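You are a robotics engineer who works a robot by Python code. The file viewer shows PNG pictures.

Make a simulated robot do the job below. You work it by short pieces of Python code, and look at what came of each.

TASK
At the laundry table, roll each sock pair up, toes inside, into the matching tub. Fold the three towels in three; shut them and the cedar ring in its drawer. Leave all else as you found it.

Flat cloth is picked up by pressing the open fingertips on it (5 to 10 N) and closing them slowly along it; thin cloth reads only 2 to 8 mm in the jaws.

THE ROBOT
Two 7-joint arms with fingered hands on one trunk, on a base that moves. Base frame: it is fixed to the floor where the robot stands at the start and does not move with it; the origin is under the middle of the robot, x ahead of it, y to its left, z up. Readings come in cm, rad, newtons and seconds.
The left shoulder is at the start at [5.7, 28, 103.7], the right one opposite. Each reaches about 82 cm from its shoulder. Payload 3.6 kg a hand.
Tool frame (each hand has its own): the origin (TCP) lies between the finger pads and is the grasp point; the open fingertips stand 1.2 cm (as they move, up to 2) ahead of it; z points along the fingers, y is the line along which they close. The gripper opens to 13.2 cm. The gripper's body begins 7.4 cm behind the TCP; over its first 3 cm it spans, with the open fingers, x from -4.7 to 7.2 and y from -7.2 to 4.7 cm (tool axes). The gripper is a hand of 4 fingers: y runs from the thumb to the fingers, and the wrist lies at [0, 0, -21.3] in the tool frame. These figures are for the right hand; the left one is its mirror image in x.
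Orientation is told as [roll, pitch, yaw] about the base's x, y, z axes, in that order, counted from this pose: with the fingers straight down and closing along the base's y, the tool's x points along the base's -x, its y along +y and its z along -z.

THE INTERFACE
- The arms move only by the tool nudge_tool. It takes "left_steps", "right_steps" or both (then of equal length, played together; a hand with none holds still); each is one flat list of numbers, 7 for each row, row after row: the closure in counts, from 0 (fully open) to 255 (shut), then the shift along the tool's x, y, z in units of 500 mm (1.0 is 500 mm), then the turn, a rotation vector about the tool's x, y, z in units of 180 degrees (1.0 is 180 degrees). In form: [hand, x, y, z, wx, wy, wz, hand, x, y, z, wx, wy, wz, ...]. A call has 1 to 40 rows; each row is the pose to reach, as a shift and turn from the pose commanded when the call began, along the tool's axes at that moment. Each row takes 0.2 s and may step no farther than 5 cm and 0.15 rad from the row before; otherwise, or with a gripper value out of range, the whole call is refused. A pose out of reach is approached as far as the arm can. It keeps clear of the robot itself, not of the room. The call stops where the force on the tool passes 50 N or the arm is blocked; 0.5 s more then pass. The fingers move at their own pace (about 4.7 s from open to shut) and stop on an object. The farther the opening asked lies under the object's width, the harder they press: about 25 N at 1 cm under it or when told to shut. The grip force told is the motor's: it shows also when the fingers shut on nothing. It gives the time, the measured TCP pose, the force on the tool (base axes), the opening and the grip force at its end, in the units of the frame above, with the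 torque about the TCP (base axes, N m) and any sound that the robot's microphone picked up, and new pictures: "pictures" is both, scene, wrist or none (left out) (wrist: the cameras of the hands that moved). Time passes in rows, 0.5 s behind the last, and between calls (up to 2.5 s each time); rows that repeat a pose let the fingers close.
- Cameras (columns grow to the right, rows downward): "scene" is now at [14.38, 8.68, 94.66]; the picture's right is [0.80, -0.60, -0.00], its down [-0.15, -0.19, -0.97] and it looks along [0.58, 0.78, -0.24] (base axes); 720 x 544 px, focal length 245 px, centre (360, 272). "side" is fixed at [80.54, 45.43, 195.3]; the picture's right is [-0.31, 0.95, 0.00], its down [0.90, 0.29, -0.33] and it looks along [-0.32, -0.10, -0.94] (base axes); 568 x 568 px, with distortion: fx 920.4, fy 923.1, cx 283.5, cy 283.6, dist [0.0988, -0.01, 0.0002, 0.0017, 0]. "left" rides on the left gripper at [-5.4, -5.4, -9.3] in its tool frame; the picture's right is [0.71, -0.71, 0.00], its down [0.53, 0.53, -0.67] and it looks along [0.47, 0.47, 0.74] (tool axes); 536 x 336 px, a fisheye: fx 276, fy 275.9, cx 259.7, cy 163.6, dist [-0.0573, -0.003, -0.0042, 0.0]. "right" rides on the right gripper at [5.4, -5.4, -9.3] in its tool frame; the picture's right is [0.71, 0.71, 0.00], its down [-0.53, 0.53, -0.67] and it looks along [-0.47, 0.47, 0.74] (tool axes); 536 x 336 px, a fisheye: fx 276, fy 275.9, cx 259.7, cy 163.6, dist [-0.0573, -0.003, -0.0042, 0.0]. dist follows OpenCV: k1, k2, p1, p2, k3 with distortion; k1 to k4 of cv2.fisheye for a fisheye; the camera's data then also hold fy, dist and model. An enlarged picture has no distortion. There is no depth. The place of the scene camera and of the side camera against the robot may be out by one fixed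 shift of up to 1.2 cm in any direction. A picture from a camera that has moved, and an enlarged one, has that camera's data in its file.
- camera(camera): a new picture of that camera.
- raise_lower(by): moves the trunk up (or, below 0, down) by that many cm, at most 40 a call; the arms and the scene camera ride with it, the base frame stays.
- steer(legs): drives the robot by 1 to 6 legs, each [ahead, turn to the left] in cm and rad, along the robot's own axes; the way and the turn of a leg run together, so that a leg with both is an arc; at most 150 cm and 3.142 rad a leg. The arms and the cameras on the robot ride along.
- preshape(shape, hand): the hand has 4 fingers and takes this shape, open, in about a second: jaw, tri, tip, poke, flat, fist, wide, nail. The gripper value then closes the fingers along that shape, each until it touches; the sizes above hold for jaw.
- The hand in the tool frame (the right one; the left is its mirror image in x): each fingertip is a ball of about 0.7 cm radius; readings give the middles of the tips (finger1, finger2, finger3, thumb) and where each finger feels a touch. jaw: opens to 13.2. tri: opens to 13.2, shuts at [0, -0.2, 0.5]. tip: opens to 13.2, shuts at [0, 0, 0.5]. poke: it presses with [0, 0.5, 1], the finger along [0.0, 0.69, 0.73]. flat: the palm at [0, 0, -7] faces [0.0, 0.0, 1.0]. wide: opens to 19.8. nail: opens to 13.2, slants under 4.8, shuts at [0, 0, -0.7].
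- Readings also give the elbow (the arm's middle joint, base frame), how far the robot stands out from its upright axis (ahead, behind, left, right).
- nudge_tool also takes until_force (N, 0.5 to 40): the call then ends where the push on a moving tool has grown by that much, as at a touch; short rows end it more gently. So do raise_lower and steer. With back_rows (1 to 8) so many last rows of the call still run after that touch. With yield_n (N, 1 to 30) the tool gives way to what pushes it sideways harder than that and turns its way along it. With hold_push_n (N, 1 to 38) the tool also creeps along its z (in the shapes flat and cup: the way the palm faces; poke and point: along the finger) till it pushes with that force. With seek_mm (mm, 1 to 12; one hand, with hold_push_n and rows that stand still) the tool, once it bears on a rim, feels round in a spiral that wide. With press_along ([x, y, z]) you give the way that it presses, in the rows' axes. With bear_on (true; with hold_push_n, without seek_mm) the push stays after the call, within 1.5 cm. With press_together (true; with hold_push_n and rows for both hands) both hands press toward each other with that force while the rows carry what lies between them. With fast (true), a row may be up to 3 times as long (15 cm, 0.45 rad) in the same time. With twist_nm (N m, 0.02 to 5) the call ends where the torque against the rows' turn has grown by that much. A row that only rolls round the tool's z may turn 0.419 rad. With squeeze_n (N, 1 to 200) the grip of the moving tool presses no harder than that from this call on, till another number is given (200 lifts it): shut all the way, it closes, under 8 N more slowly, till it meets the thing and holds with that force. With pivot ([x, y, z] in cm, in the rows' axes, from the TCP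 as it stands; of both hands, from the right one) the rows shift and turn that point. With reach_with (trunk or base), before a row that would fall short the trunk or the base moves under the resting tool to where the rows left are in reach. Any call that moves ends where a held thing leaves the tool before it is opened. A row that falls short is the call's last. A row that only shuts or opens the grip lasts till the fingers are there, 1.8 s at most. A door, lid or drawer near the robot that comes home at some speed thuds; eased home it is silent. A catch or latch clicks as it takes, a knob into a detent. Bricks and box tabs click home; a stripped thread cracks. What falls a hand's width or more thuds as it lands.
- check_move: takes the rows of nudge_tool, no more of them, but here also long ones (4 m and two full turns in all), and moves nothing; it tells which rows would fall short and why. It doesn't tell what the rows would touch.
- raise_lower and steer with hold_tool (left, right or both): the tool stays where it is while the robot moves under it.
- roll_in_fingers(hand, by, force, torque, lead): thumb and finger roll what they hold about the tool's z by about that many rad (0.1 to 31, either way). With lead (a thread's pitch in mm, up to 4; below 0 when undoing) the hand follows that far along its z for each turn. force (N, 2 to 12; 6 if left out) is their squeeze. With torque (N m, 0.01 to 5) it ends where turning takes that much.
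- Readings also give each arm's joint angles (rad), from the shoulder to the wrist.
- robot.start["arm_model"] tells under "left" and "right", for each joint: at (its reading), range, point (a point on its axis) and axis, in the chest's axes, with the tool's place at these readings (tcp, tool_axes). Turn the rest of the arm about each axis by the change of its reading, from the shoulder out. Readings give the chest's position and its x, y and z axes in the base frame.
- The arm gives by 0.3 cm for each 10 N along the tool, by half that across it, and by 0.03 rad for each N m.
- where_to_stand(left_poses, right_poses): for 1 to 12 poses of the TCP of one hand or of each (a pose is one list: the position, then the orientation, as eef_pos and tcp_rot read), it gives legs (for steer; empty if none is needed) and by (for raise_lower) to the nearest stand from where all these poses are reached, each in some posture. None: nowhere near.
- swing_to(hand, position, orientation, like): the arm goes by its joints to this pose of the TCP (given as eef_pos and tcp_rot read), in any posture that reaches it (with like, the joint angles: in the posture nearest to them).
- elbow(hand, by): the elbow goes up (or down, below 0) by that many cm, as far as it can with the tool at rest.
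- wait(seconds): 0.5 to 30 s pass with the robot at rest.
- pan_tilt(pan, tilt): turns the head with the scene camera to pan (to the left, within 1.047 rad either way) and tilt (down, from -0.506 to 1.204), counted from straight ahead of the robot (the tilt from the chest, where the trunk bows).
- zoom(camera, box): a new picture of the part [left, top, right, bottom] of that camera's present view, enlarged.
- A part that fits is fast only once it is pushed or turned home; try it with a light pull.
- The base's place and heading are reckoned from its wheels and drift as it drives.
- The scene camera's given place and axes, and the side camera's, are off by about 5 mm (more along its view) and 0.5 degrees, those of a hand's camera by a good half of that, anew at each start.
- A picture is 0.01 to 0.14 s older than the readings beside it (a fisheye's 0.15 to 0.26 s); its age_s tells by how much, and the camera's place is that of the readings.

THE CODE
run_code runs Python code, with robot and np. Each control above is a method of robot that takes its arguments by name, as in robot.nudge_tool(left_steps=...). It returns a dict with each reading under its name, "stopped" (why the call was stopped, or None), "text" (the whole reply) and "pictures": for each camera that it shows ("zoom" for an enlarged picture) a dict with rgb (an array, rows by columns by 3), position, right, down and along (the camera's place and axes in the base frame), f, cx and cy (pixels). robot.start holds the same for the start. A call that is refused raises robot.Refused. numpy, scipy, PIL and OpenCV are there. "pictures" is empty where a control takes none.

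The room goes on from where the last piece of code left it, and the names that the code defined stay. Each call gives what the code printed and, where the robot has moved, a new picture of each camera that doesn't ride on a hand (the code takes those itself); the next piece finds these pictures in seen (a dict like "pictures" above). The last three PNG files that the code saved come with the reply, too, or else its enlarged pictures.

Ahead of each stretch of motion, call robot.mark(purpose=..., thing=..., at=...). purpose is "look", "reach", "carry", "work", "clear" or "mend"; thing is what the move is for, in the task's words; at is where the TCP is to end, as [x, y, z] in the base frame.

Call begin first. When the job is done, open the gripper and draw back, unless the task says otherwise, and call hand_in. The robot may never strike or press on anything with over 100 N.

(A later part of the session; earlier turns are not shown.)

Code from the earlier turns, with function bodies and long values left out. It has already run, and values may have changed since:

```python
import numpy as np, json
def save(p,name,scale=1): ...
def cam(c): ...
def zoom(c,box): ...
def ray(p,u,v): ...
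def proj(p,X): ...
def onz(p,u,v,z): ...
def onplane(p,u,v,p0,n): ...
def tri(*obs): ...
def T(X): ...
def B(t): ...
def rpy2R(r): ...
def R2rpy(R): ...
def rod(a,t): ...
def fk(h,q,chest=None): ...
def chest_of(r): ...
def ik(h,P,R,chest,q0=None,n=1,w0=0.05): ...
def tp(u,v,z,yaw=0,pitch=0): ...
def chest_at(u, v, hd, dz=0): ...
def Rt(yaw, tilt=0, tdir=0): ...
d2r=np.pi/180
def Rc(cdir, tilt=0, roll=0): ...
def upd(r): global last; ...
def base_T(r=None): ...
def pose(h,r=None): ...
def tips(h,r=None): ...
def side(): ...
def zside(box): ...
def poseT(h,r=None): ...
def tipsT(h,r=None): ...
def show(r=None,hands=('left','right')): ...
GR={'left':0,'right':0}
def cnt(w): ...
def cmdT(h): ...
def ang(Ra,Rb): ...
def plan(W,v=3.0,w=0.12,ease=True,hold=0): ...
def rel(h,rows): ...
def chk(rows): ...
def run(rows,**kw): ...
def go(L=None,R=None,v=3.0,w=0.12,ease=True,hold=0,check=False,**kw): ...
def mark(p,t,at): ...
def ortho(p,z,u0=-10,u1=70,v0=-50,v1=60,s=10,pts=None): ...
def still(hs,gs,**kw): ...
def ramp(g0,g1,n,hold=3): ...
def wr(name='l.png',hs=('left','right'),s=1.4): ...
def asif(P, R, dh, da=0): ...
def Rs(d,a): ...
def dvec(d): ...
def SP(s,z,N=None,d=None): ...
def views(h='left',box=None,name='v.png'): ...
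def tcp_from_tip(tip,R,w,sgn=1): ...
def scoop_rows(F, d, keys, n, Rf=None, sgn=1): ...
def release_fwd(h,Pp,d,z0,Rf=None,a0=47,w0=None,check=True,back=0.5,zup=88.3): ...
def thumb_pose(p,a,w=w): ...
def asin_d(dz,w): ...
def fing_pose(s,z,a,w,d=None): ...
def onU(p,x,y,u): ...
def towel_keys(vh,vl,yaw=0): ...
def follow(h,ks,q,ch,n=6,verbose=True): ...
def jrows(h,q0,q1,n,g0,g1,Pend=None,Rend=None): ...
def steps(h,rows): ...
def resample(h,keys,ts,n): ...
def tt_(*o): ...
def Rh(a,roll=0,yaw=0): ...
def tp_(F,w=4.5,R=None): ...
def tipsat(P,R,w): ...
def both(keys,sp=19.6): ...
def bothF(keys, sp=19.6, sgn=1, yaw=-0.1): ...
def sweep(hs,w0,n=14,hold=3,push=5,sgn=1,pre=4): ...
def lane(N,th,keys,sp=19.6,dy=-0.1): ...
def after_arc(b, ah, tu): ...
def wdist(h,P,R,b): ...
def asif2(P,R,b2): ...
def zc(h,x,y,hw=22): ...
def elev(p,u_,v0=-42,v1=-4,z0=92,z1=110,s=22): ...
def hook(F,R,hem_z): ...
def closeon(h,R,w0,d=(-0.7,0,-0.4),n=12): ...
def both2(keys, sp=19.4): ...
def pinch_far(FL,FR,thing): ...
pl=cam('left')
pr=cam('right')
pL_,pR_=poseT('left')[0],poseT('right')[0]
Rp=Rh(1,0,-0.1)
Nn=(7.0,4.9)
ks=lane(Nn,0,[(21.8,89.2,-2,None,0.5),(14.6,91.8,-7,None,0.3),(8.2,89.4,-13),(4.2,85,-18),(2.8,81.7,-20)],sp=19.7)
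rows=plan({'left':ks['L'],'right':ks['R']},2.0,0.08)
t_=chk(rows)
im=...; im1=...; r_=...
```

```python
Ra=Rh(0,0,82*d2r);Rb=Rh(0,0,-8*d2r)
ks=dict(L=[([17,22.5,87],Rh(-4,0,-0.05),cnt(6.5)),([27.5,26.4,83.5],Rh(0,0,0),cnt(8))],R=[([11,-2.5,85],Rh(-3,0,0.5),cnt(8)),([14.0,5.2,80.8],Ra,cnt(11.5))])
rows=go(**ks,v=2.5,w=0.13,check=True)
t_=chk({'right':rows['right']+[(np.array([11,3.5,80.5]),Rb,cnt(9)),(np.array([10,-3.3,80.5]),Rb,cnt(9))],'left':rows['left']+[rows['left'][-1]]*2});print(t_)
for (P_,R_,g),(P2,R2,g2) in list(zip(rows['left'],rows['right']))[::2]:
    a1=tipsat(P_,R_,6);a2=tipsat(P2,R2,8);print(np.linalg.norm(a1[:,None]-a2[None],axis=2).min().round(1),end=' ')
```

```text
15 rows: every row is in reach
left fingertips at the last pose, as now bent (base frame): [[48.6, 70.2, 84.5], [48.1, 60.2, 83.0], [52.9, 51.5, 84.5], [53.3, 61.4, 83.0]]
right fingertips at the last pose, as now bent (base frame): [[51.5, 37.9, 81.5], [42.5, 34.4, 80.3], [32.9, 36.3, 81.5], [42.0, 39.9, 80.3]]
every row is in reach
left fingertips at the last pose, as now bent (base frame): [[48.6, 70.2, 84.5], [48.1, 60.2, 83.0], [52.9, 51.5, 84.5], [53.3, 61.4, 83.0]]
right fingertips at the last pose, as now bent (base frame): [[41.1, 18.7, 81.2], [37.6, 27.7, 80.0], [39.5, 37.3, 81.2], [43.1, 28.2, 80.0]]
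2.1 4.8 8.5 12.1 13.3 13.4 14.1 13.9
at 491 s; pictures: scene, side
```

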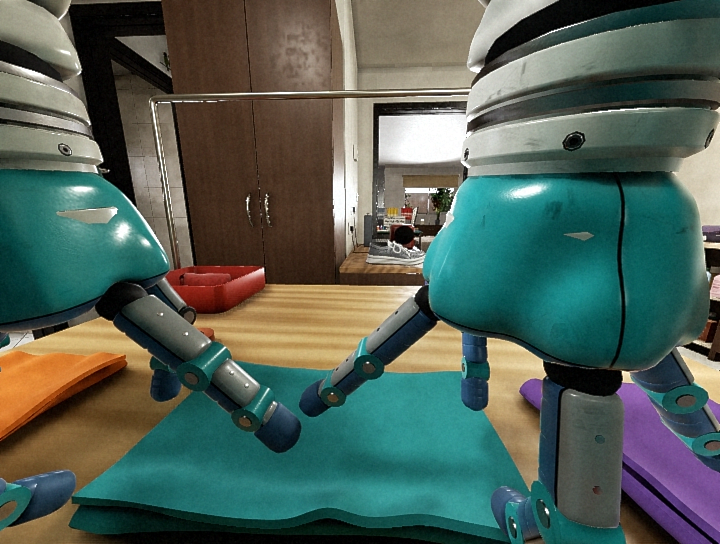

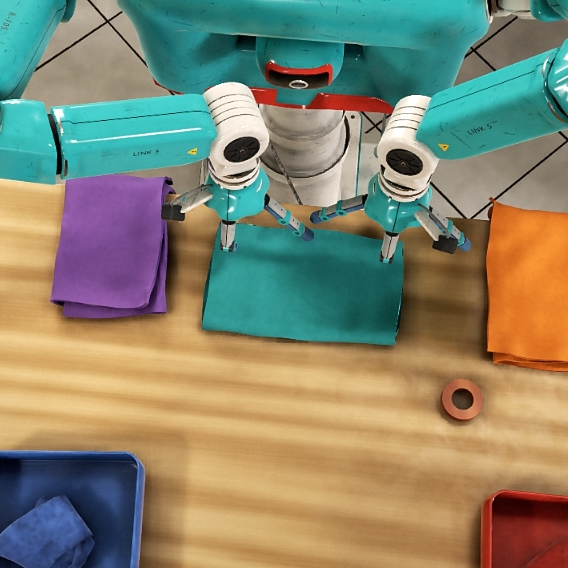

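```python
mark("reach","teal towel",[14,5.2,80.6])
r=run(rows);show()
pl=cam('left');save(ortho(pl,79.7,18,38,16,36,s=30,pts=tipsT('left')),'l.png')
mark("carry","teal towel",[10.3,-2.8,80])
z0=cmdT('right')[0][2]
rows=plan({'right':[([13,5,z0],Rh(0,0,45*d2r)),([11.2,2.5,z0],Rh(0,0,2*d2r)),([10.4,-2.8,z0],Rb)]},v=1.6,w=0.1)
p0,R0c=cmdT('right');rows['right']=[(p0,R0c,GR['right'])]*4+rows['right']
r=run(rows,hold_push_n=3.5);show()
im=ortho(side(),79.3,-10,32,-32,18,s=16);save(im,'a.png')
save(cam('right'),'r.png',1.5)
```

```text
t 494.1 stopped: None
  left T [27.53 26.36 83.55] z [ 0. -0. -1.] y [-1.  0. -0.] F [ 0.26  0.25 -0.1 ] open 7.94 ff 0.1 q [ 2.05  0.97 -2.14  1.66  2.09 -1.02 -2.37]
  right T [13.97  5.22 80.8 ] z [-0.  0. -1.] y [-0.14 -0.99  0.  ] F [ 0.03 -0.31  0.3 ] open 11.42 ff 0.0 q [ 1.75  0.35 -1.46  1.68  1.65 -1.38 -2.89]
   > left joints allow a turn about the tool's z of: [0.698, -5.585]
   > right joints allow a turn about the tool's z of: [6.109, 0.0]
t 499.2 stopped: None
  left T [27.52 26.42 83.5 ] z [-0.01 -0.   -1.  ] y [-1.  0.  0.] F [ 0.19 -0.05 -0.2 ] open 7.94 ff 0.1 q [ 2.05  0.97 -2.14  1.65  2.09 -1.03 -2.38]
  right T [10.43 -2.73 80.11] z [ 0.  0. -1.] y [-0.99  0.15  0.  ] F [0.34 1.46 3.5 ] open 11.78 ff 6.5 q [ 1.69  0.58 -1.48  2.05  1.57 -1.35 -1.19]
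   > right joints allow a turn about the tool's z of: [4.189, -1.745]
at 500 s; pictures: scene, side, l.png, a.png, r.png
```

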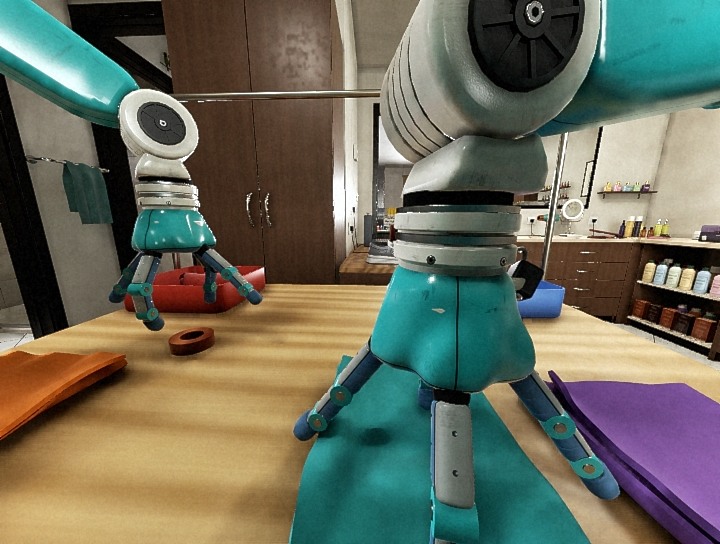

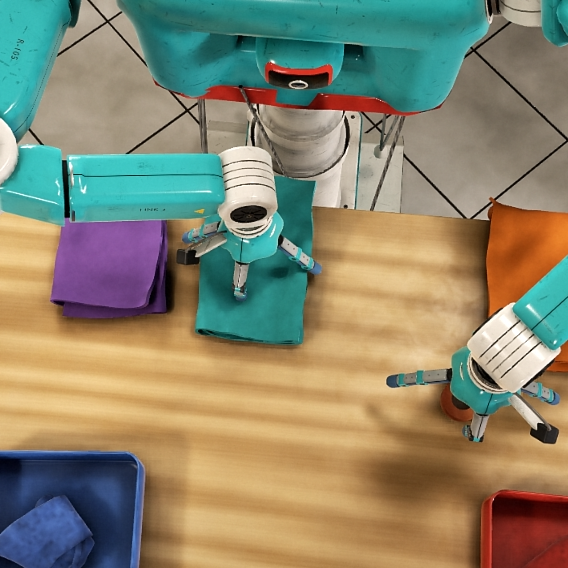

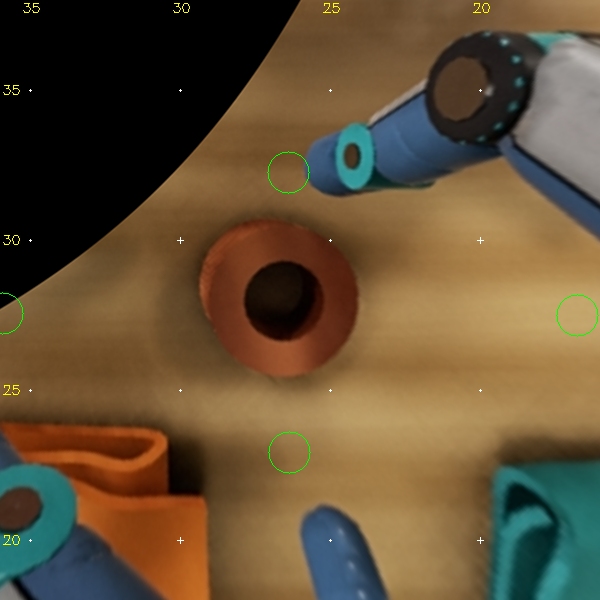

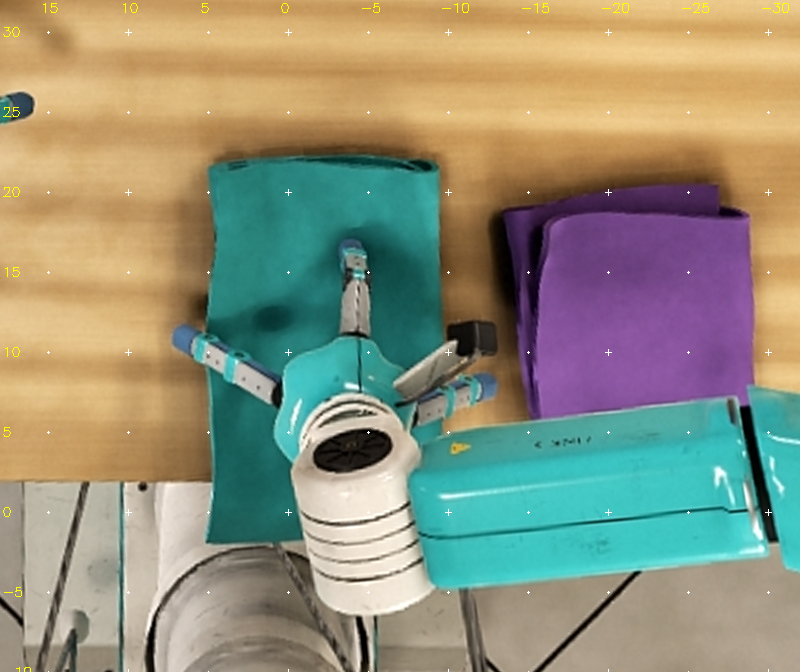

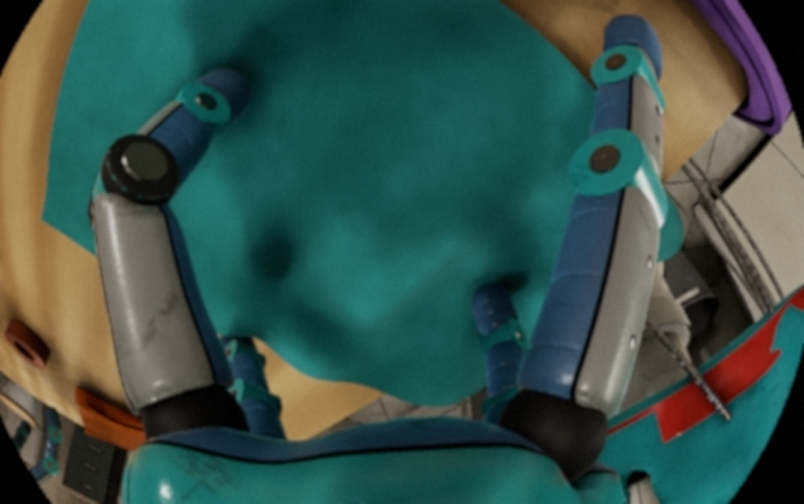

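```python
p0,R0c=cmdT('right')
mark("reach","cedar ring",[28,26.5,79.3])
r=go(L=[([27.9,26.5,81.5],Rh(0),cnt(7.6)),([28,26.5,79.3],None,cnt(7.0))],R=[(p0+[0,0,2.5],R0c,cnt(12.4)),(p0+[1,-2,7],Rh(-10,0,-0.05),cnt(12.4))],v=1.6);show()
r=still(['left'],list(np.linspace(cnt(6.6),cnt(4.4),6))+[255]*2,squeeze_n=8);show()
print(tipsT('left').round(1))
save(cam('left'),'l.png',1.5)
```

```text
t 501.8 stopped: None
  left T [28.08 26.51 79.31] z [ 0.    0.01 -1.  ] y [-1.  0. -0.] F [ 0.22  0.05 -0.1 ] open 6.88 ff 0.0 q [ 1.97  0.92 -2.16  1.62  2.05 -0.95 -2.37]
  right T [11.38 -4.74 87.01] z [ 0.17 -0.01 -0.98] y [-0.98  0.04 -0.18] F [ 0.05 -0.22  0.  ] open 12.59 ff 0.0 q [ 1.82  0.68 -1.4   2.18  1.58 -1.45 -1.22]
   > left joints allow a turn about the tool's z of: [0.698, -5.585]
   > right joints allow a turn about the tool's z of: [4.189, -1.745]
t 504.3 stopped: None
  left T [28.06 26.49 79.28] z [ 0.    0.01 -1.  ] y [-1.  0. -0.] F [ 0.1  -0.02 -0.1 ] open 4.78 ff 8.3 q [ 1.97  0.92 -2.16  1.62  2.05 -0.95 -2.36]
  right T [11.36 -4.76 86.99] z [ 0.17 -0.01 -0.98] y [-0.98  0.04 -0.17] F [ 0.05 -0.22  0.1 ] open 12.59 ff 0.1 q [ 1.82  0.68 -1.4   2.18  1.59 -1.45 -1.22]
   > left_touch: [-, [0.02, 2.27, 0.51], -, [0.07, -2.63, 0.53]]
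   > left joints allow a turn about the tool's z of: [0.698, -5.585]
[[28.1 34.9 79.4]
 [25.2 26.5 78.8]
 [28.1 18.3 79. ]
 [31.  26.4 78.7]]
at 504 s; pictures: scene, side, l.png
```

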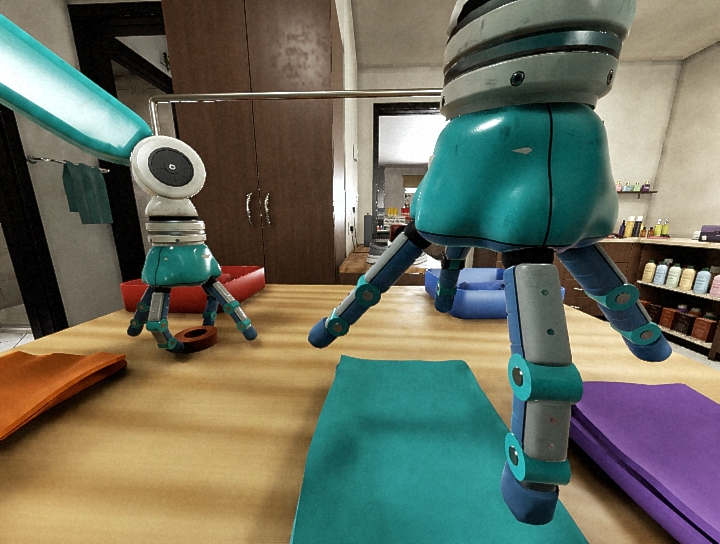

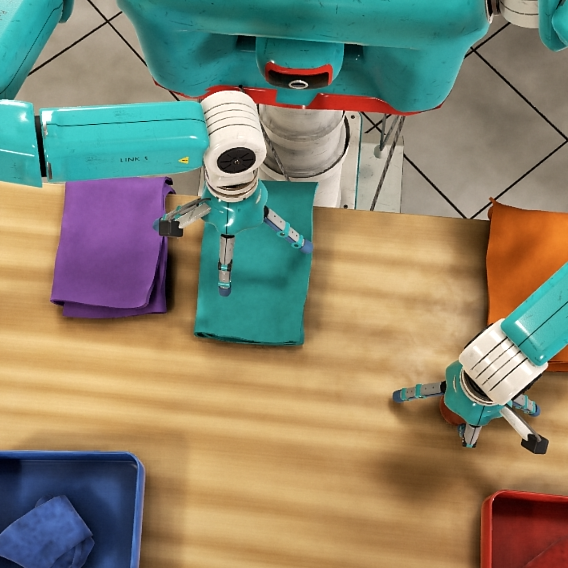

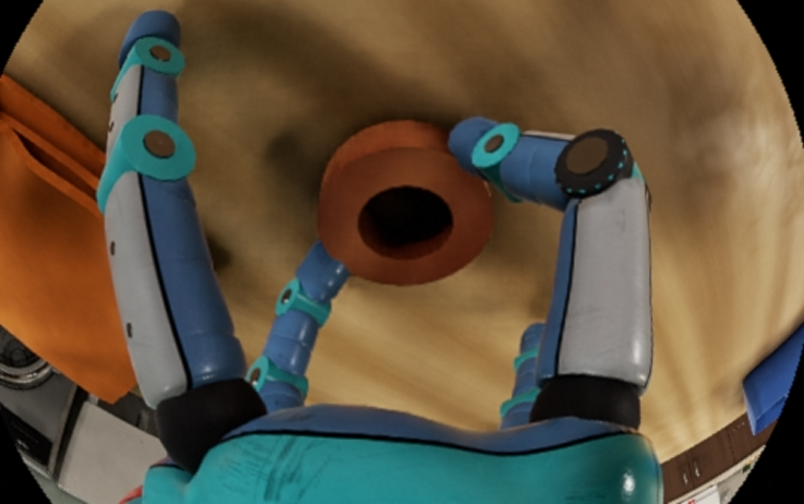

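```python
mark("carry","cedar ring",[24,30,90])
r=go(L=[([27.5,26.8,83],Rh(-2)),([22,30,91],Rh(-20))],R=[([14,-8,89],Rh(-22,0,0),cnt(10)),([21,-13,90],Rh(-45,0,0.1),cnt(7))],v=3);show()
mark("reach","drawer",[-16,-13,90])
r=upd(robot.steer(legs=[[-37,0]]));print(base_T(),r['stopped'])
r=upd(robot.pan_tilt(pan=0.06,tilt=0.55))
ps=cam('scene');save(ps,'a.png',1.5);print(T(ps['position']))
c=proj(ps,np.array([B([1,7,68])]))[0];zh=zoom('scene',[int(c[0]-90),int(c[1]-68),int(c[0]+90),int(c[1]+68)]);save(zh,'b.png',1.5)
```

```text
t 507.0 stopped: None
  left T [21.97 29.94 91.06] z [ 0.34 -0.   -0.94] y [-0.94 -0.   -0.34] F [ 0.26  0.25 -1.2 ] open 4.77 ff 7.8 q [ 2.29  1.37 -2.16  2.19  1.62 -0.96 -1.99]
  right T [ 21.07 -13.02  90.  ] z [ 0.71  0.07 -0.7 ] y [-0.7  -0.07 -0.71] F [-0.02 -0.51 -0.2 ] open 7.12 ff 0.2 q [ 1.79  1.01 -1.57  2.45  0.85 -1.43 -1.26]
   > left_touch: [-, [0.05, 2.24, 0.52], -, [-0.03, -2.62, 0.49]]
   > left joints allow a turn about the tool's z of: [0.873, -5.061]
   > right joints allow a turn about the tool's z of: [4.887, -2.618]
[-60.76   0.66   0.  ] None
[-42.71   1.3   91.75]
at 511 s; pictures: scene, side, a.png, b.png
```

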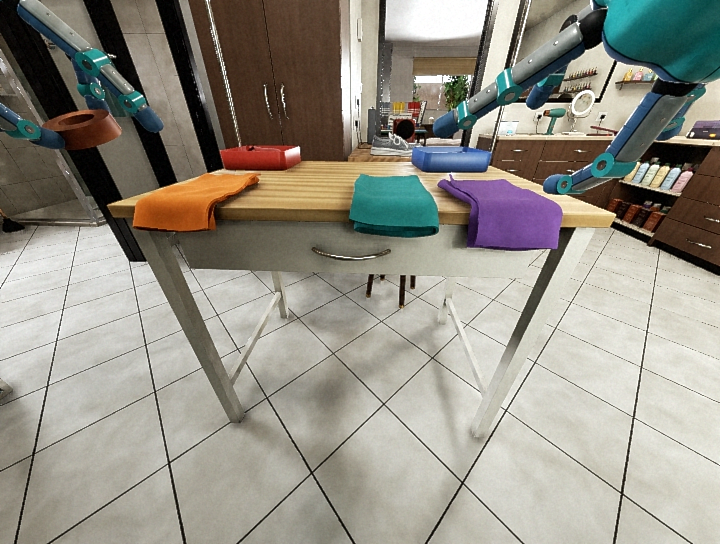

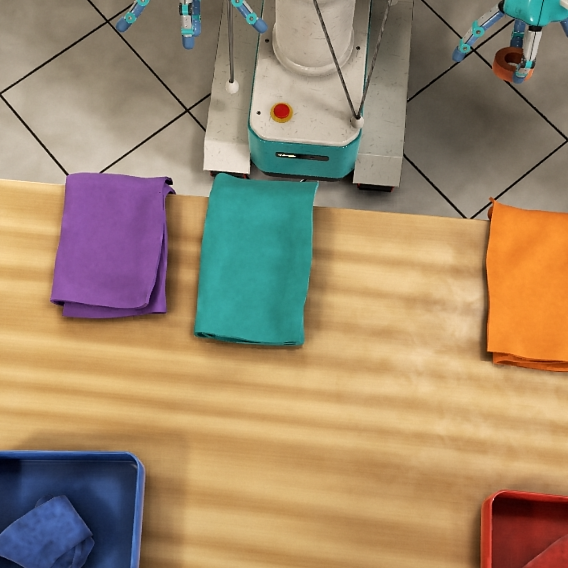

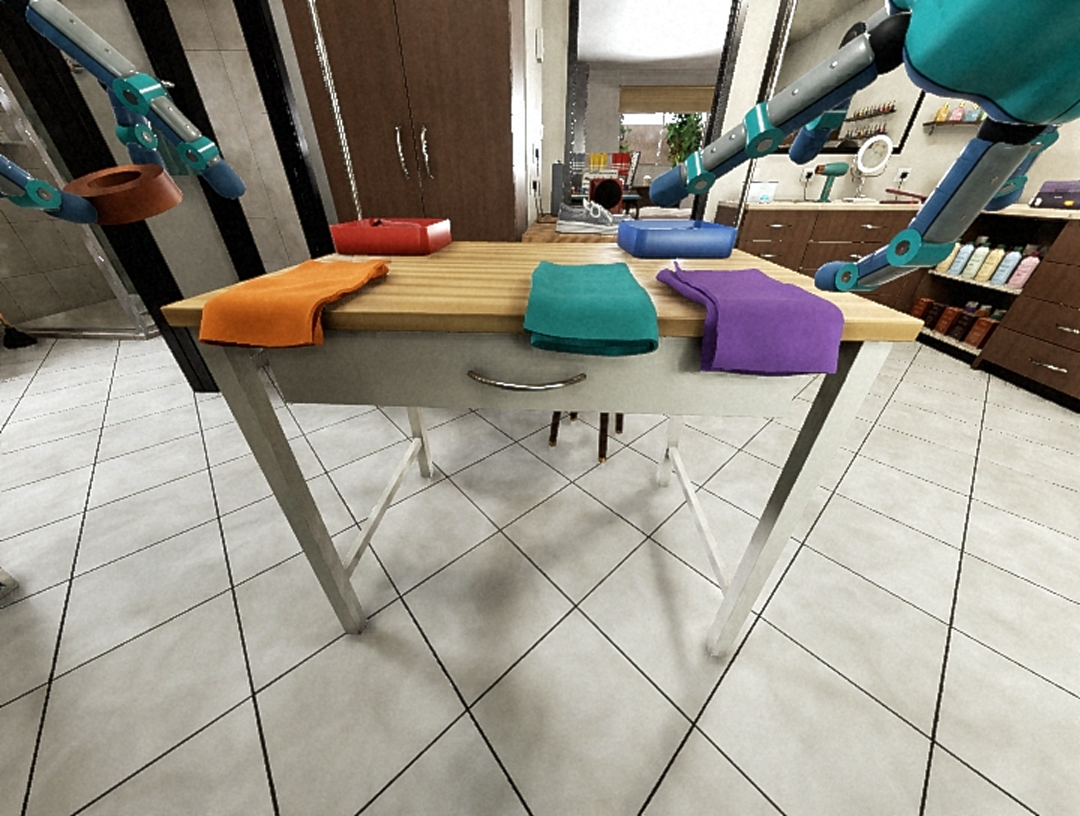

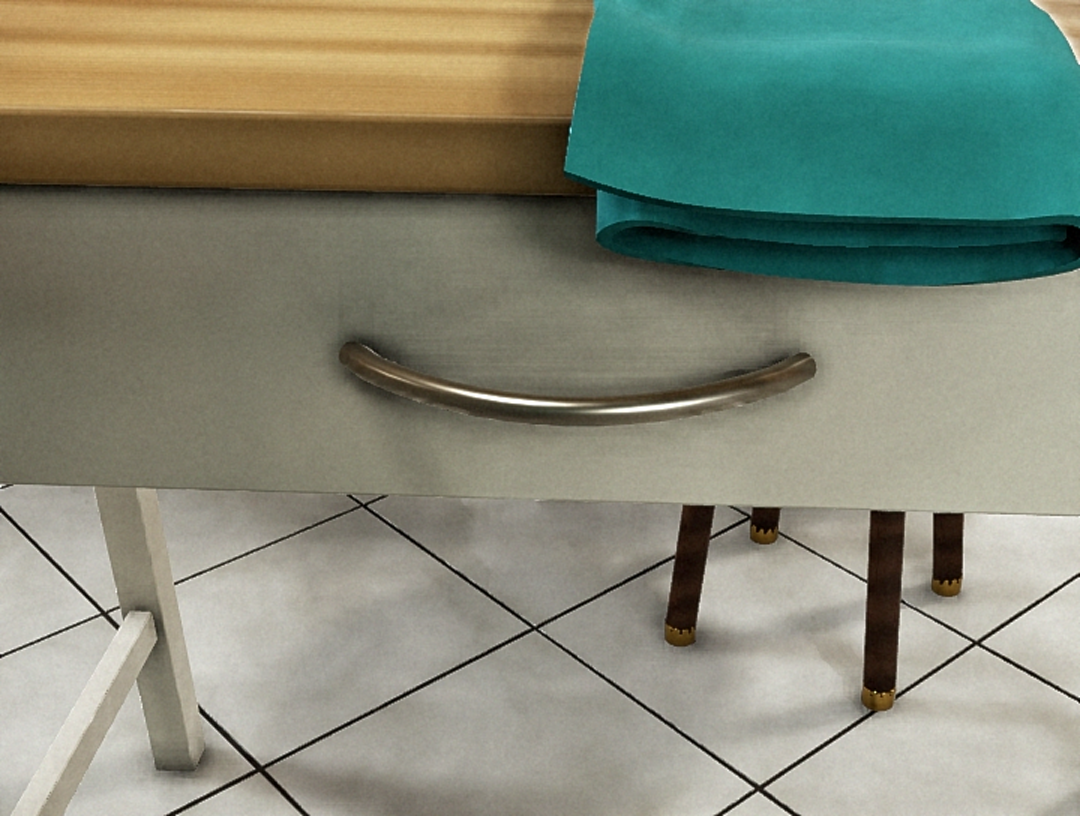

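```python
Rd=Rh(-62,0,0.2)
rows=go(R=[([-11,-2,80],Rh(-54,0,0.16),cnt(5)),([-6.5,7,71.5],Rd,cnt(4))],v=3,check=True)
mark("reach","drawer",[-6.5,7,71.5])
r=run(rows);show()
pr=cam('right');save(pr,'r.png',2)
zh2=zoom('scene',[int(c[0]-90),int(c[1]-68),int(c[0]+90),int(c[1]+68)]);save(zh2,'b.png',1.5)
print((proj(zh2,np.array(tips('right')))*1.5).round(0).tolist())
```

```text
11 rows: every row is in reach
right fingertips at the last pose, as now bent (base frame): [[25.2, 25.7, 71.8], [20.5, 33.6, 67.6], [17.5, 42.5, 71.8], [24.0, 35.3, 75.0]]
t 513.5 stopped: None
  left T [-15.62  29.44  91.  ] z [ 0.34 -0.   -0.94] y [-0.94  0.   -0.34] F [ 0.51 -0.02 -1.2 ] open 4.77 ff 8.0 q [ 2.29  1.37 -2.16  2.19  1.62 -0.96 -1.99]
  right T [-6.53  7.08 71.44] z [ 0.86  0.18 -0.47] y [-0.46 -0.1  -0.88] F [-0.18 -0.78 -0.3 ] open 3.97 ff 0.0 q [ 1.47  0.17 -1.8   1.47  0.19 -1.26 -1.14]
   > left_touch: [-, [0.06, 2.31, 0.59], -, [0.02, -2.54, 0.46]]
   > right joints allow a turn about the tool's z of: [3.491, -1.222]
[[847.0, 410.0], [514.0, 520.0], [154.0, 458.0], [503.0, 337.0]]
at 513 s; pictures: scene, side, r.png, b.png
```

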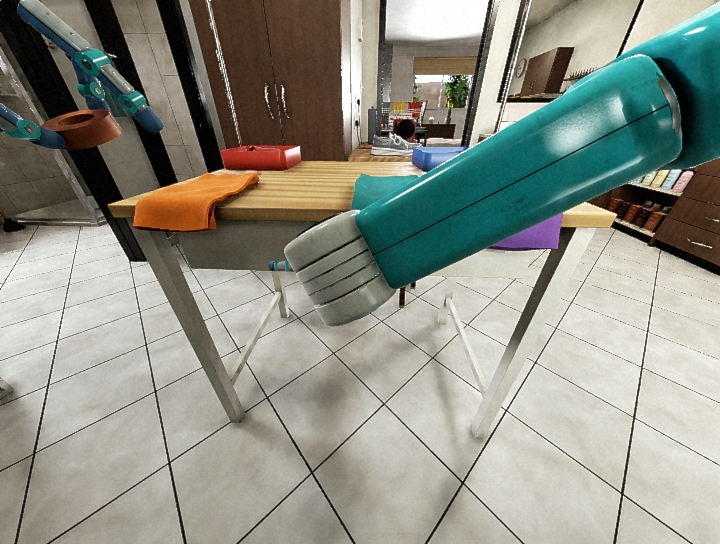

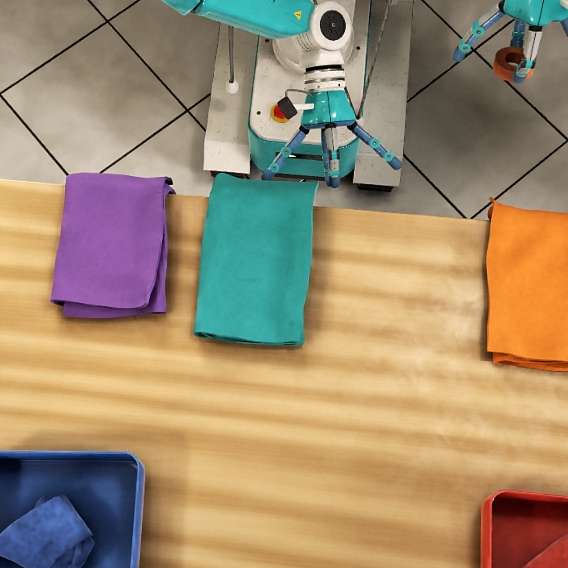

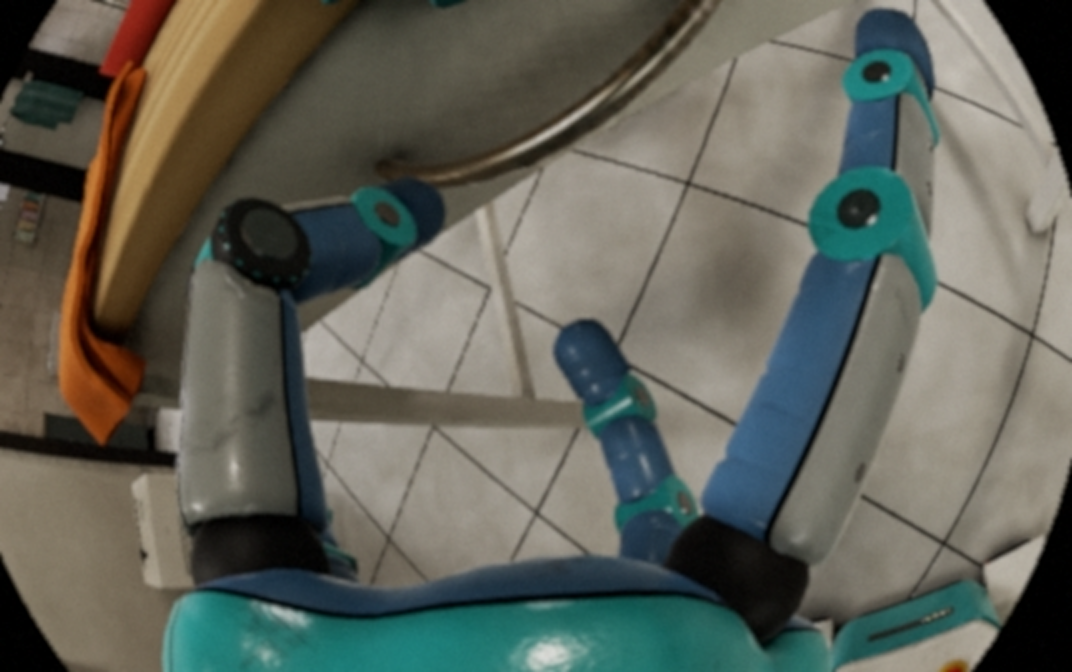

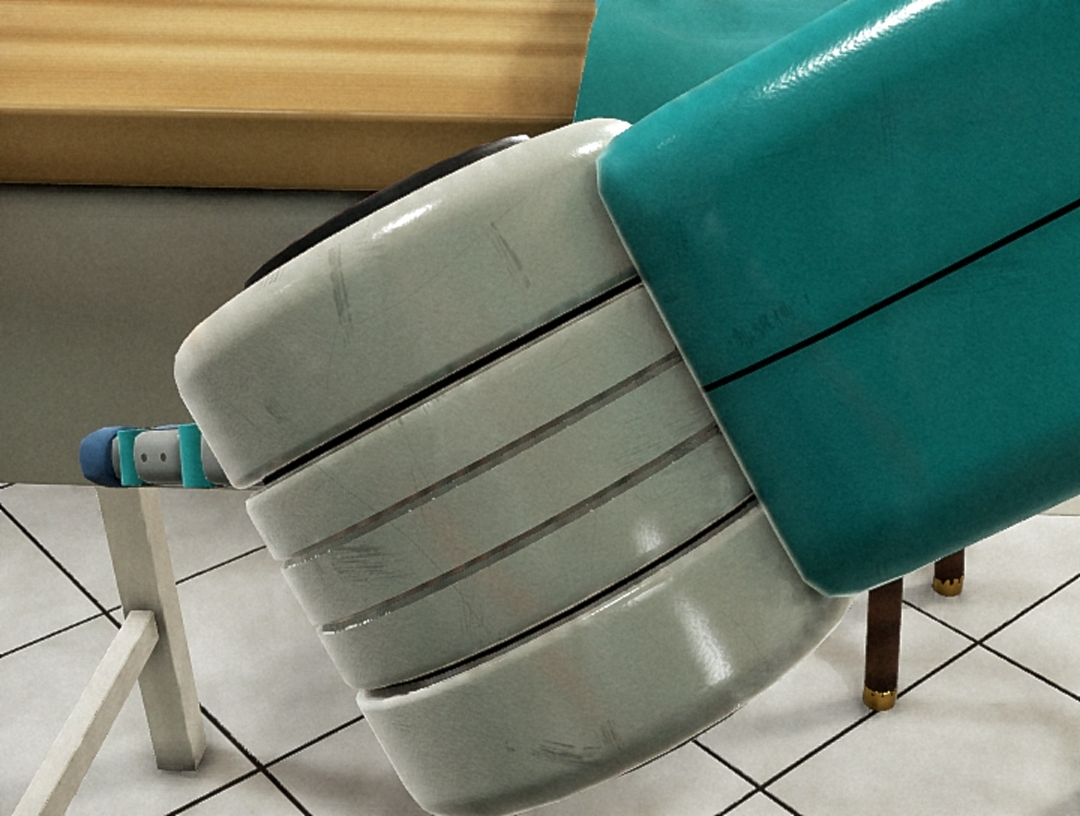

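```python
print('left end',tt_((pr,385/2,170/2),(zh,(350+38)/1.5,(355+2)/1.5)))
bowR=[(385,170),(430,177),(480,167),(530,150),(580,122),(630,84),(680,35)]
bowS=[(350,355),(400,383),(470,402),(580,412),(690,402),(760,382),(805,365)]
for zh_ in (67,67.5,68,68.5):
    print(zh_,[T(onz(pr,x/2,y/2,zh_))[:2].round(1).tolist() for x,y in bowR])
    print('   ',[T(onz(zh,(x+38)/1.5,(y+2)/1.5,zh_))[:2].round(1).tolist() for x,y in bowS])
for u_ in (2,3,4,5): print(u_,'edge top/bottom, panel bottom',[onU(zh,(x+38)/1.5,y/1.5,u_).round(1) for x,y in ((300,114),(300,190),(300,494))],onU(pr,600/2,125/2,u_).round(1),onU(pr,280/2,90/2,u_).round(1))
save(zoom('right',[170,0,380,130]),'r.png',1.5)
```

```text
left end (array([ 0.9, 12.2, 70.2]), array([0.21, 0.21]))
67 [[4.9, 16.2], [2.7, 13.3], [1.5, 10.7], [0.9, 8.4], [0.8, 6.3], [1.1, 4.1], [2.0, 1.8]]
    [[6.9, 13.6], [4.7, 11.3], [3.4, 8.6], [2.9, 4.6], [3.9, 0.7], [5.6, -1.8], [7.1, -3.6]]
67.5 [[4.3, 15.6], [2.2, 12.9], [1.1, 10.4], [0.4, 8.2], [0.3, 6.1], [0.7, 4.0], [1.5, 1.7]]
    [[5.9, 13.4], [3.7, 11.1], [2.4, 8.4], [2.0, 4.5], [2.9, 0.7], [4.6, -1.8], [6.1, -3.5]]
68 [[3.7, 15.0], [1.7, 12.4], [0.6, 10.0], [-0.0, 7.9], [-0.1, 5.9], [0.2, 3.9], [1.0, 1.7]]
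    [[4.9, 13.1], [2.8, 10.9], [1.5, 8.3], [1.0, 4.5], [2.0, 0.7], [3.6, -1.7], [5.1, -3.4]]
68.5 [[3.1, 14.4], [1.2, 11.9], [0.1, 9.6], [-0.4, 7.6], [-0.5, 5.7], [-0.2, 3.7], [0.5, 1.7]]
    [[3.9, 12.9], [1.8, 10.7], [0.6, 8.1], [0.1, 4.4], [1.1, 0.7], [2.7, -1.6], [4.1, -3.3]]
2 edge top/bottom, panel bottom [array([ 2. , 13.3, 77.8]), array([ 2. , 13.5, 75.4]), array([ 2. , 14.7, 63.8])] [ 2.   6.4 64.8] [ 2.  11.7 75.2]
3 edge top/bottom, panel bottom [array([ 3. , 13.5, 77.5]), array([ 3. , 13.8, 75. ]), array([ 3. , 15. , 63.2])] [ 3.   6.9 63.6] [ 3.  12.6 74.8]
4 edge top/bottom, panel bottom [array([ 4. , 13.8, 77.2]), array([ 4. , 14.1, 74.6]), array([ 4. , 15.3, 62.6])] [ 4.   7.3 62.4] [ 4.  13.5 74.3]
5 edge top/bottom, panel bottom [array([ 5. , 14.1, 76.9]), array([ 5. , 14.3, 74.3]), array([ 5. , 15.6, 62. ])] [ 5.   7.8 61.2] [ 5.  14.3 73.9]
at 513 s; pictures: r.png
```

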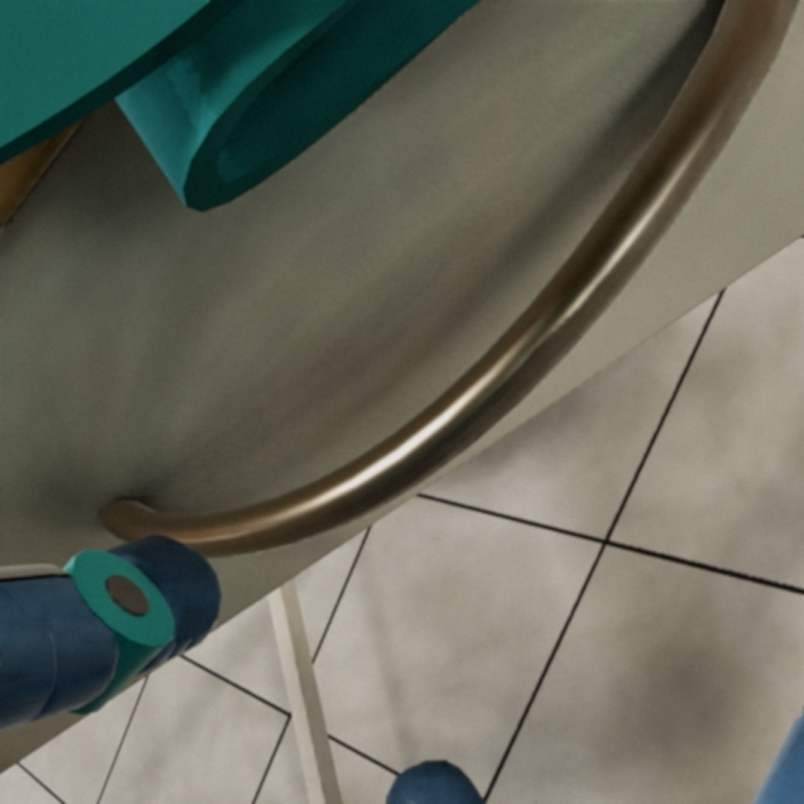

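```python
Rd=Rh(-63,0,0.04);bar=np.array([-0.55,7.4,68.7]);Pd=bar+0.8*Rd[:,2]
mark("reach","drawer",Pd)
r=go(R=[(Pd-3.2*Rd[:,2],Rd,cnt(3.6)),(Pd,Rd,cnt(3.4))],v=1.3,w=0.06,until_force=6);show(hands=('right',))
pr2=cam('right');save(pr2,'r.png',2)
bow2=None
```

```text
t 516.9 stopped: None
  right T [ 0.02  7.44 68.48] z [ 0.89  0.04 -0.45] y [-0.45 -0.02 -0.89] F [-3.24 -0.69  1.  ] open 3.58 ff 0.2 q [ 1.39 -0.02 -1.77  0.97  0.23 -1.11 -1.18]
   > left_touch: [-, [-0.05, 2.31, 0.5], -, [0.06, -2.58, 0.49]]
   > right_touch: [-, -, -, [0.37, -2.48, 1.24]]
   > right joints allow a turn about the tool's z of: [3.316, -0.873]
at 517 s; pictures: scene, side, r.png
```

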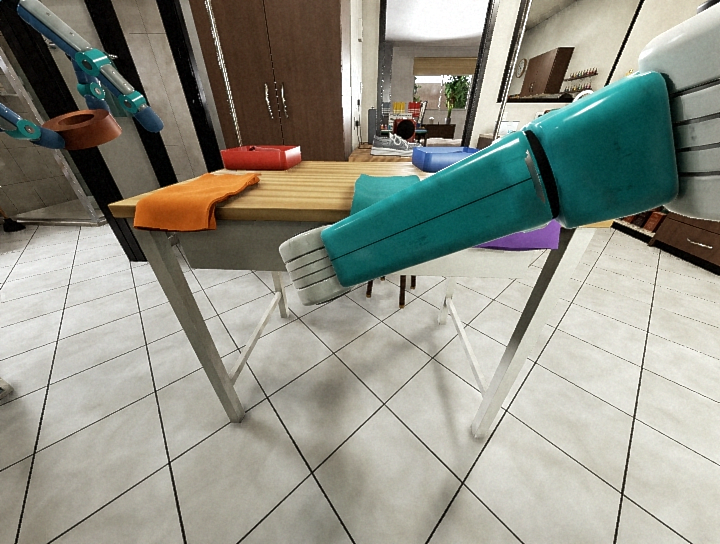

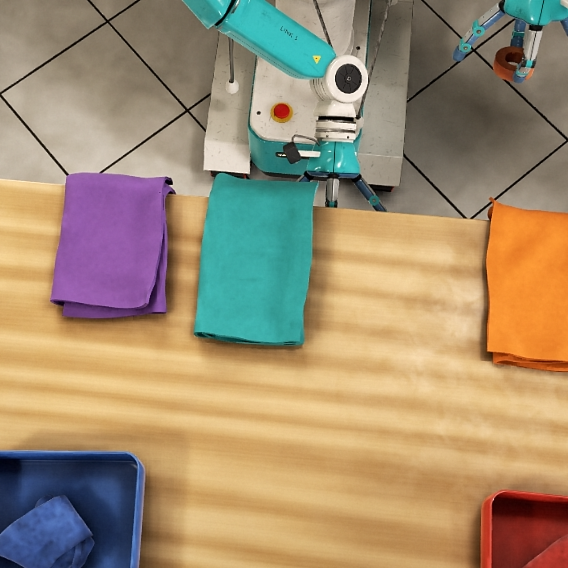

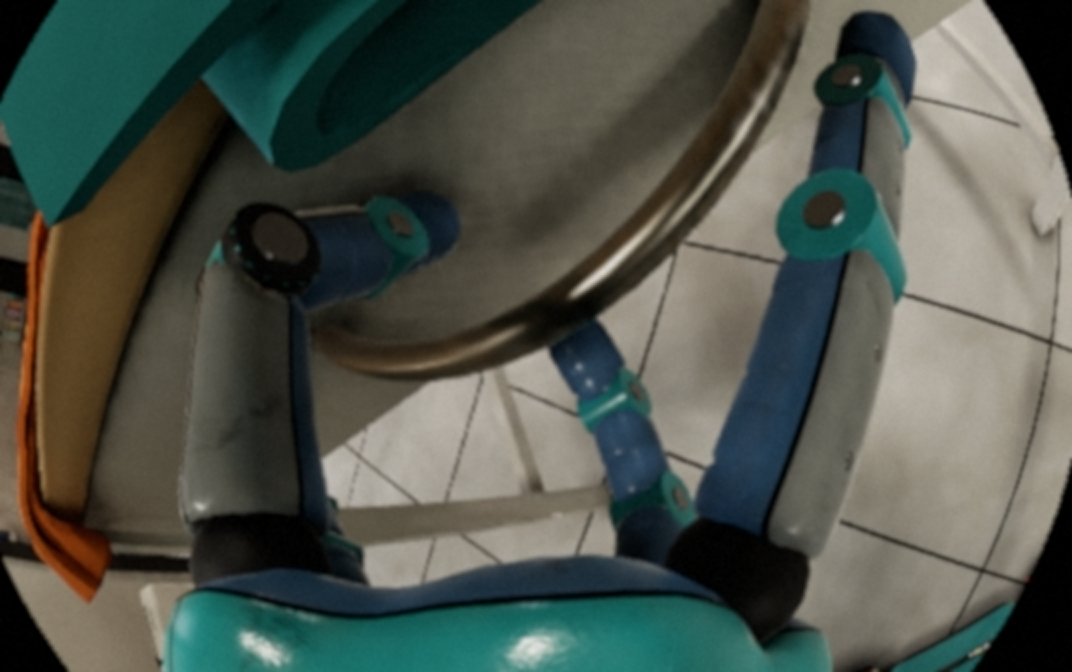

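```python
b1=[(385,170),(430,177),(480,167),(530,150),(580,122),(630,84),(680,35)]
b2_=[(322,335),(400,362),(480,352),(560,312),(640,245),(710,165),(765,80),(785,10)]
for zh_ in (68,68.5,69,69.5):
    print(zh_,[T(onz(pr,x/2,y/2,zh_))[:2].round(1).tolist() for x,y in b1]);print('    ',[T(onz(pr2,x/2,y/2,zh_))[:2].round(1).tolist() for x,y in b2_])
print(tipsT('right').round(2))
```

```text
68 [[3.7, 15.0], [1.7, 12.4], [0.6, 10.0], [-0.0, 7.9], [-0.1, 5.9], [0.2, 3.9], [1.0, 1.7]]
     [[3.9, 15.8], [1.0, 12.1], [-0.2, 9.2], [-0.5, 6.8], [-0.2, 4.6], [0.4, 2.4], [1.3, 0.3], [2.6, -1.3]]
68.5 [[3.1, 14.4], [1.2, 11.9], [0.1, 9.6], [-0.4, 7.6], [-0.5, 5.7], [-0.2, 3.7], [0.5, 1.7]]
     [[3.4, 15.0], [0.7, 11.5], [-0.5, 8.8], [-0.8, 6.6], [-0.5, 4.4], [0.1, 2.4], [0.9, 0.4], [2.1, -1.1]]
69 [[2.6, 13.9], [0.7, 11.5], [-0.3, 9.2], [-0.9, 7.3], [-1.0, 5.5], [-0.7, 3.6], [0.0, 1.6]]
     [[2.9, 14.3], [0.3, 11.0], [-0.8, 8.4], [-1.0, 6.3], [-0.8, 4.3], [-0.3, 2.4], [0.6, 0.5], [1.7, -0.9]]
69.5 [[2.0, 13.3], [0.2, 11.0], [-0.8, 8.9], [-1.3, 7.0], [-1.4, 5.2], [-1.1, 3.5], [-0.4, 1.6]]
     [[2.4, 13.5], [-0.0, 10.4], [-1.0, 8.0], [-1.3, 6.0], [-1.1, 4.1], [-0.6, 2.3], [0.2, 0.6], [1.3, -0.8]]
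[[-0.29 -2.   68.82]
 [-0.64  7.4  66.16]
 [-1.06 16.93 68.88]
 [ 1.39  7.43 70.21]]
at 517 s; pictures: none, as the robot has not moved
```

```python
p0,Rd=poseT('right');Pd=p0-0.5*Rd[:,2]-0.15*Rd[:,1]
rows={'right':[(Pd,Rd,cnt(w_)) for w_ in (3,2.4,1.8,1.2,0.6,0,0)]}
r=run(rows,squeeze_n=25);show(hands=('right',))
mark("work","drawer",Pd+[-5,0,0])
p0,R0c=cmdT('right')
r=go(R=[(p0+[-5,0,0],R0c)],v=0.6,until_force=38,yield_n=8);show(hands=('right',));print(r['text'][:300])
save(cam('right'),'r.png',1.5)
```

```text
t 520.1 stopped: None
  right T [-0.22  7.32 68.8 ] z [ 0.89  0.04 -0.45] y [-0.45 -0.02 -0.89] F [-0.06 -0.7  -0.5 ] open 0.0 ff 2.6 q [ 1.4  -0.   -1.77  1.01  0.23 -1.13 -1.18]
   > left_touch: [-, [0.02, 2.25, 0.42], -, [0.02, -2.72, 0.53]]
   > right joints allow a turn about the tool's z of: [3.316, -0.873]
t 522.7 stopped: None
  right T [-4.86  7.2  68.9 ] z [ 0.89  0.03 -0.45] y [-0.45 -0.01 -0.89] F [ 6.38 -1.69 -0.2 ] open 0.0 ff 25.2 q [ 1.39  0.04 -1.78  1.23  0.2  -1.32 -1.12]
   > left_touch: [-, [0.0, 2.24, 0.39], -, [0.0, -2.71, 0.49]]
   > right_touch: [[7.49, -0.48, 0.43], -, -, -]
   > right joints allow a turn about the tool's z of: [3.142, -1.047]
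clock: 522.7
left_eef_pos: [7.94, 54.04, 90.99]
left_tcp_rot: [-0.346, 0.004, 1.796]
left_wrist_force: [0.3, 0.1, -1.2]
left_torque: [0.01, -0.01, 0.0]
left_opening: 4.72
left_finger_force: 8.0
left_shape: tip
left_fingertips: [[-7.56, 0.04, 0.45], [-0.01, 2.67, 0.4], [7.62, -0.03, 0.33], [-0.03, -3
at 523 s; pictures: scene, side, r.png
```

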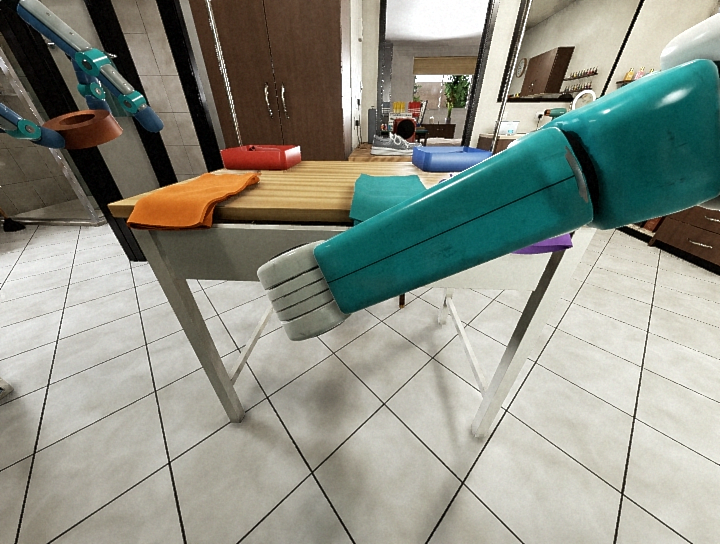

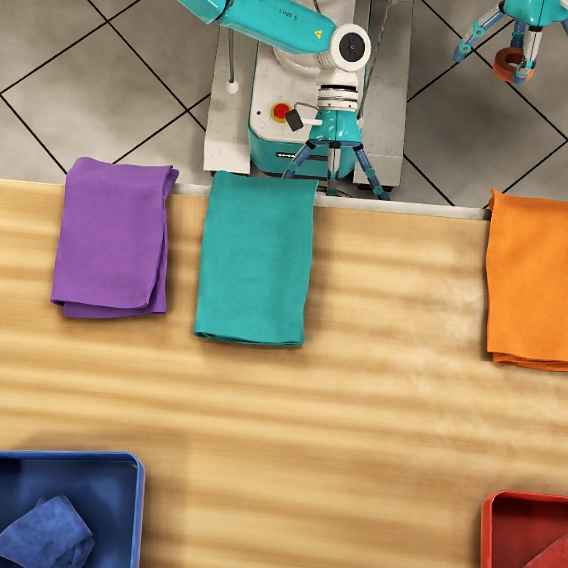

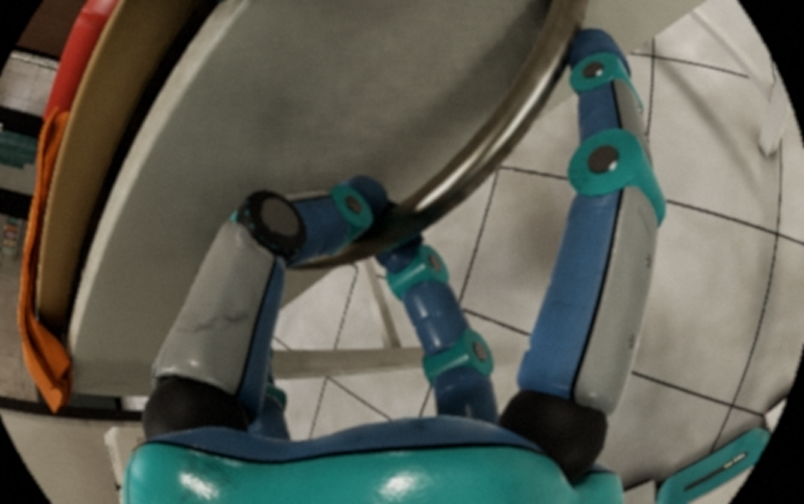

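```python
p0,R0c=cmdT('right')
mark("work","drawer",p0+[-14,0,0])
r=go(R=[(p0+[-14,0,0],R0c)],v=1.1,yield_n=8);show(hands=('right',))
im=ortho(side(),75,-30,30,-40,40,s=12);save(im,'a.png')
save(cam('left'),'l.png',1.5)
```

```text
t 525.9 stopped: None
  right T [-18.84   7.05  68.93] z [ 0.89  0.03 -0.45] y [-0.45 -0.01 -0.89] F [ 6.11 -4.19  0.8 ] open 0.0 ff 25.5 q [ 1.32 -0.   -1.82  1.62  0.14 -1.76 -1.01]
   > left_touch: [-, [-0.08, 2.4, 0.37], -, [-0.02, -2.72, 0.42]]
   > right_touch: [[7.48, -0.54, 0.37], -, -, -]
   > right joints allow a turn about the tool's z of: [3.142, -0.698]
at 526 s; pictures: scene, side, a.png, l.png
```

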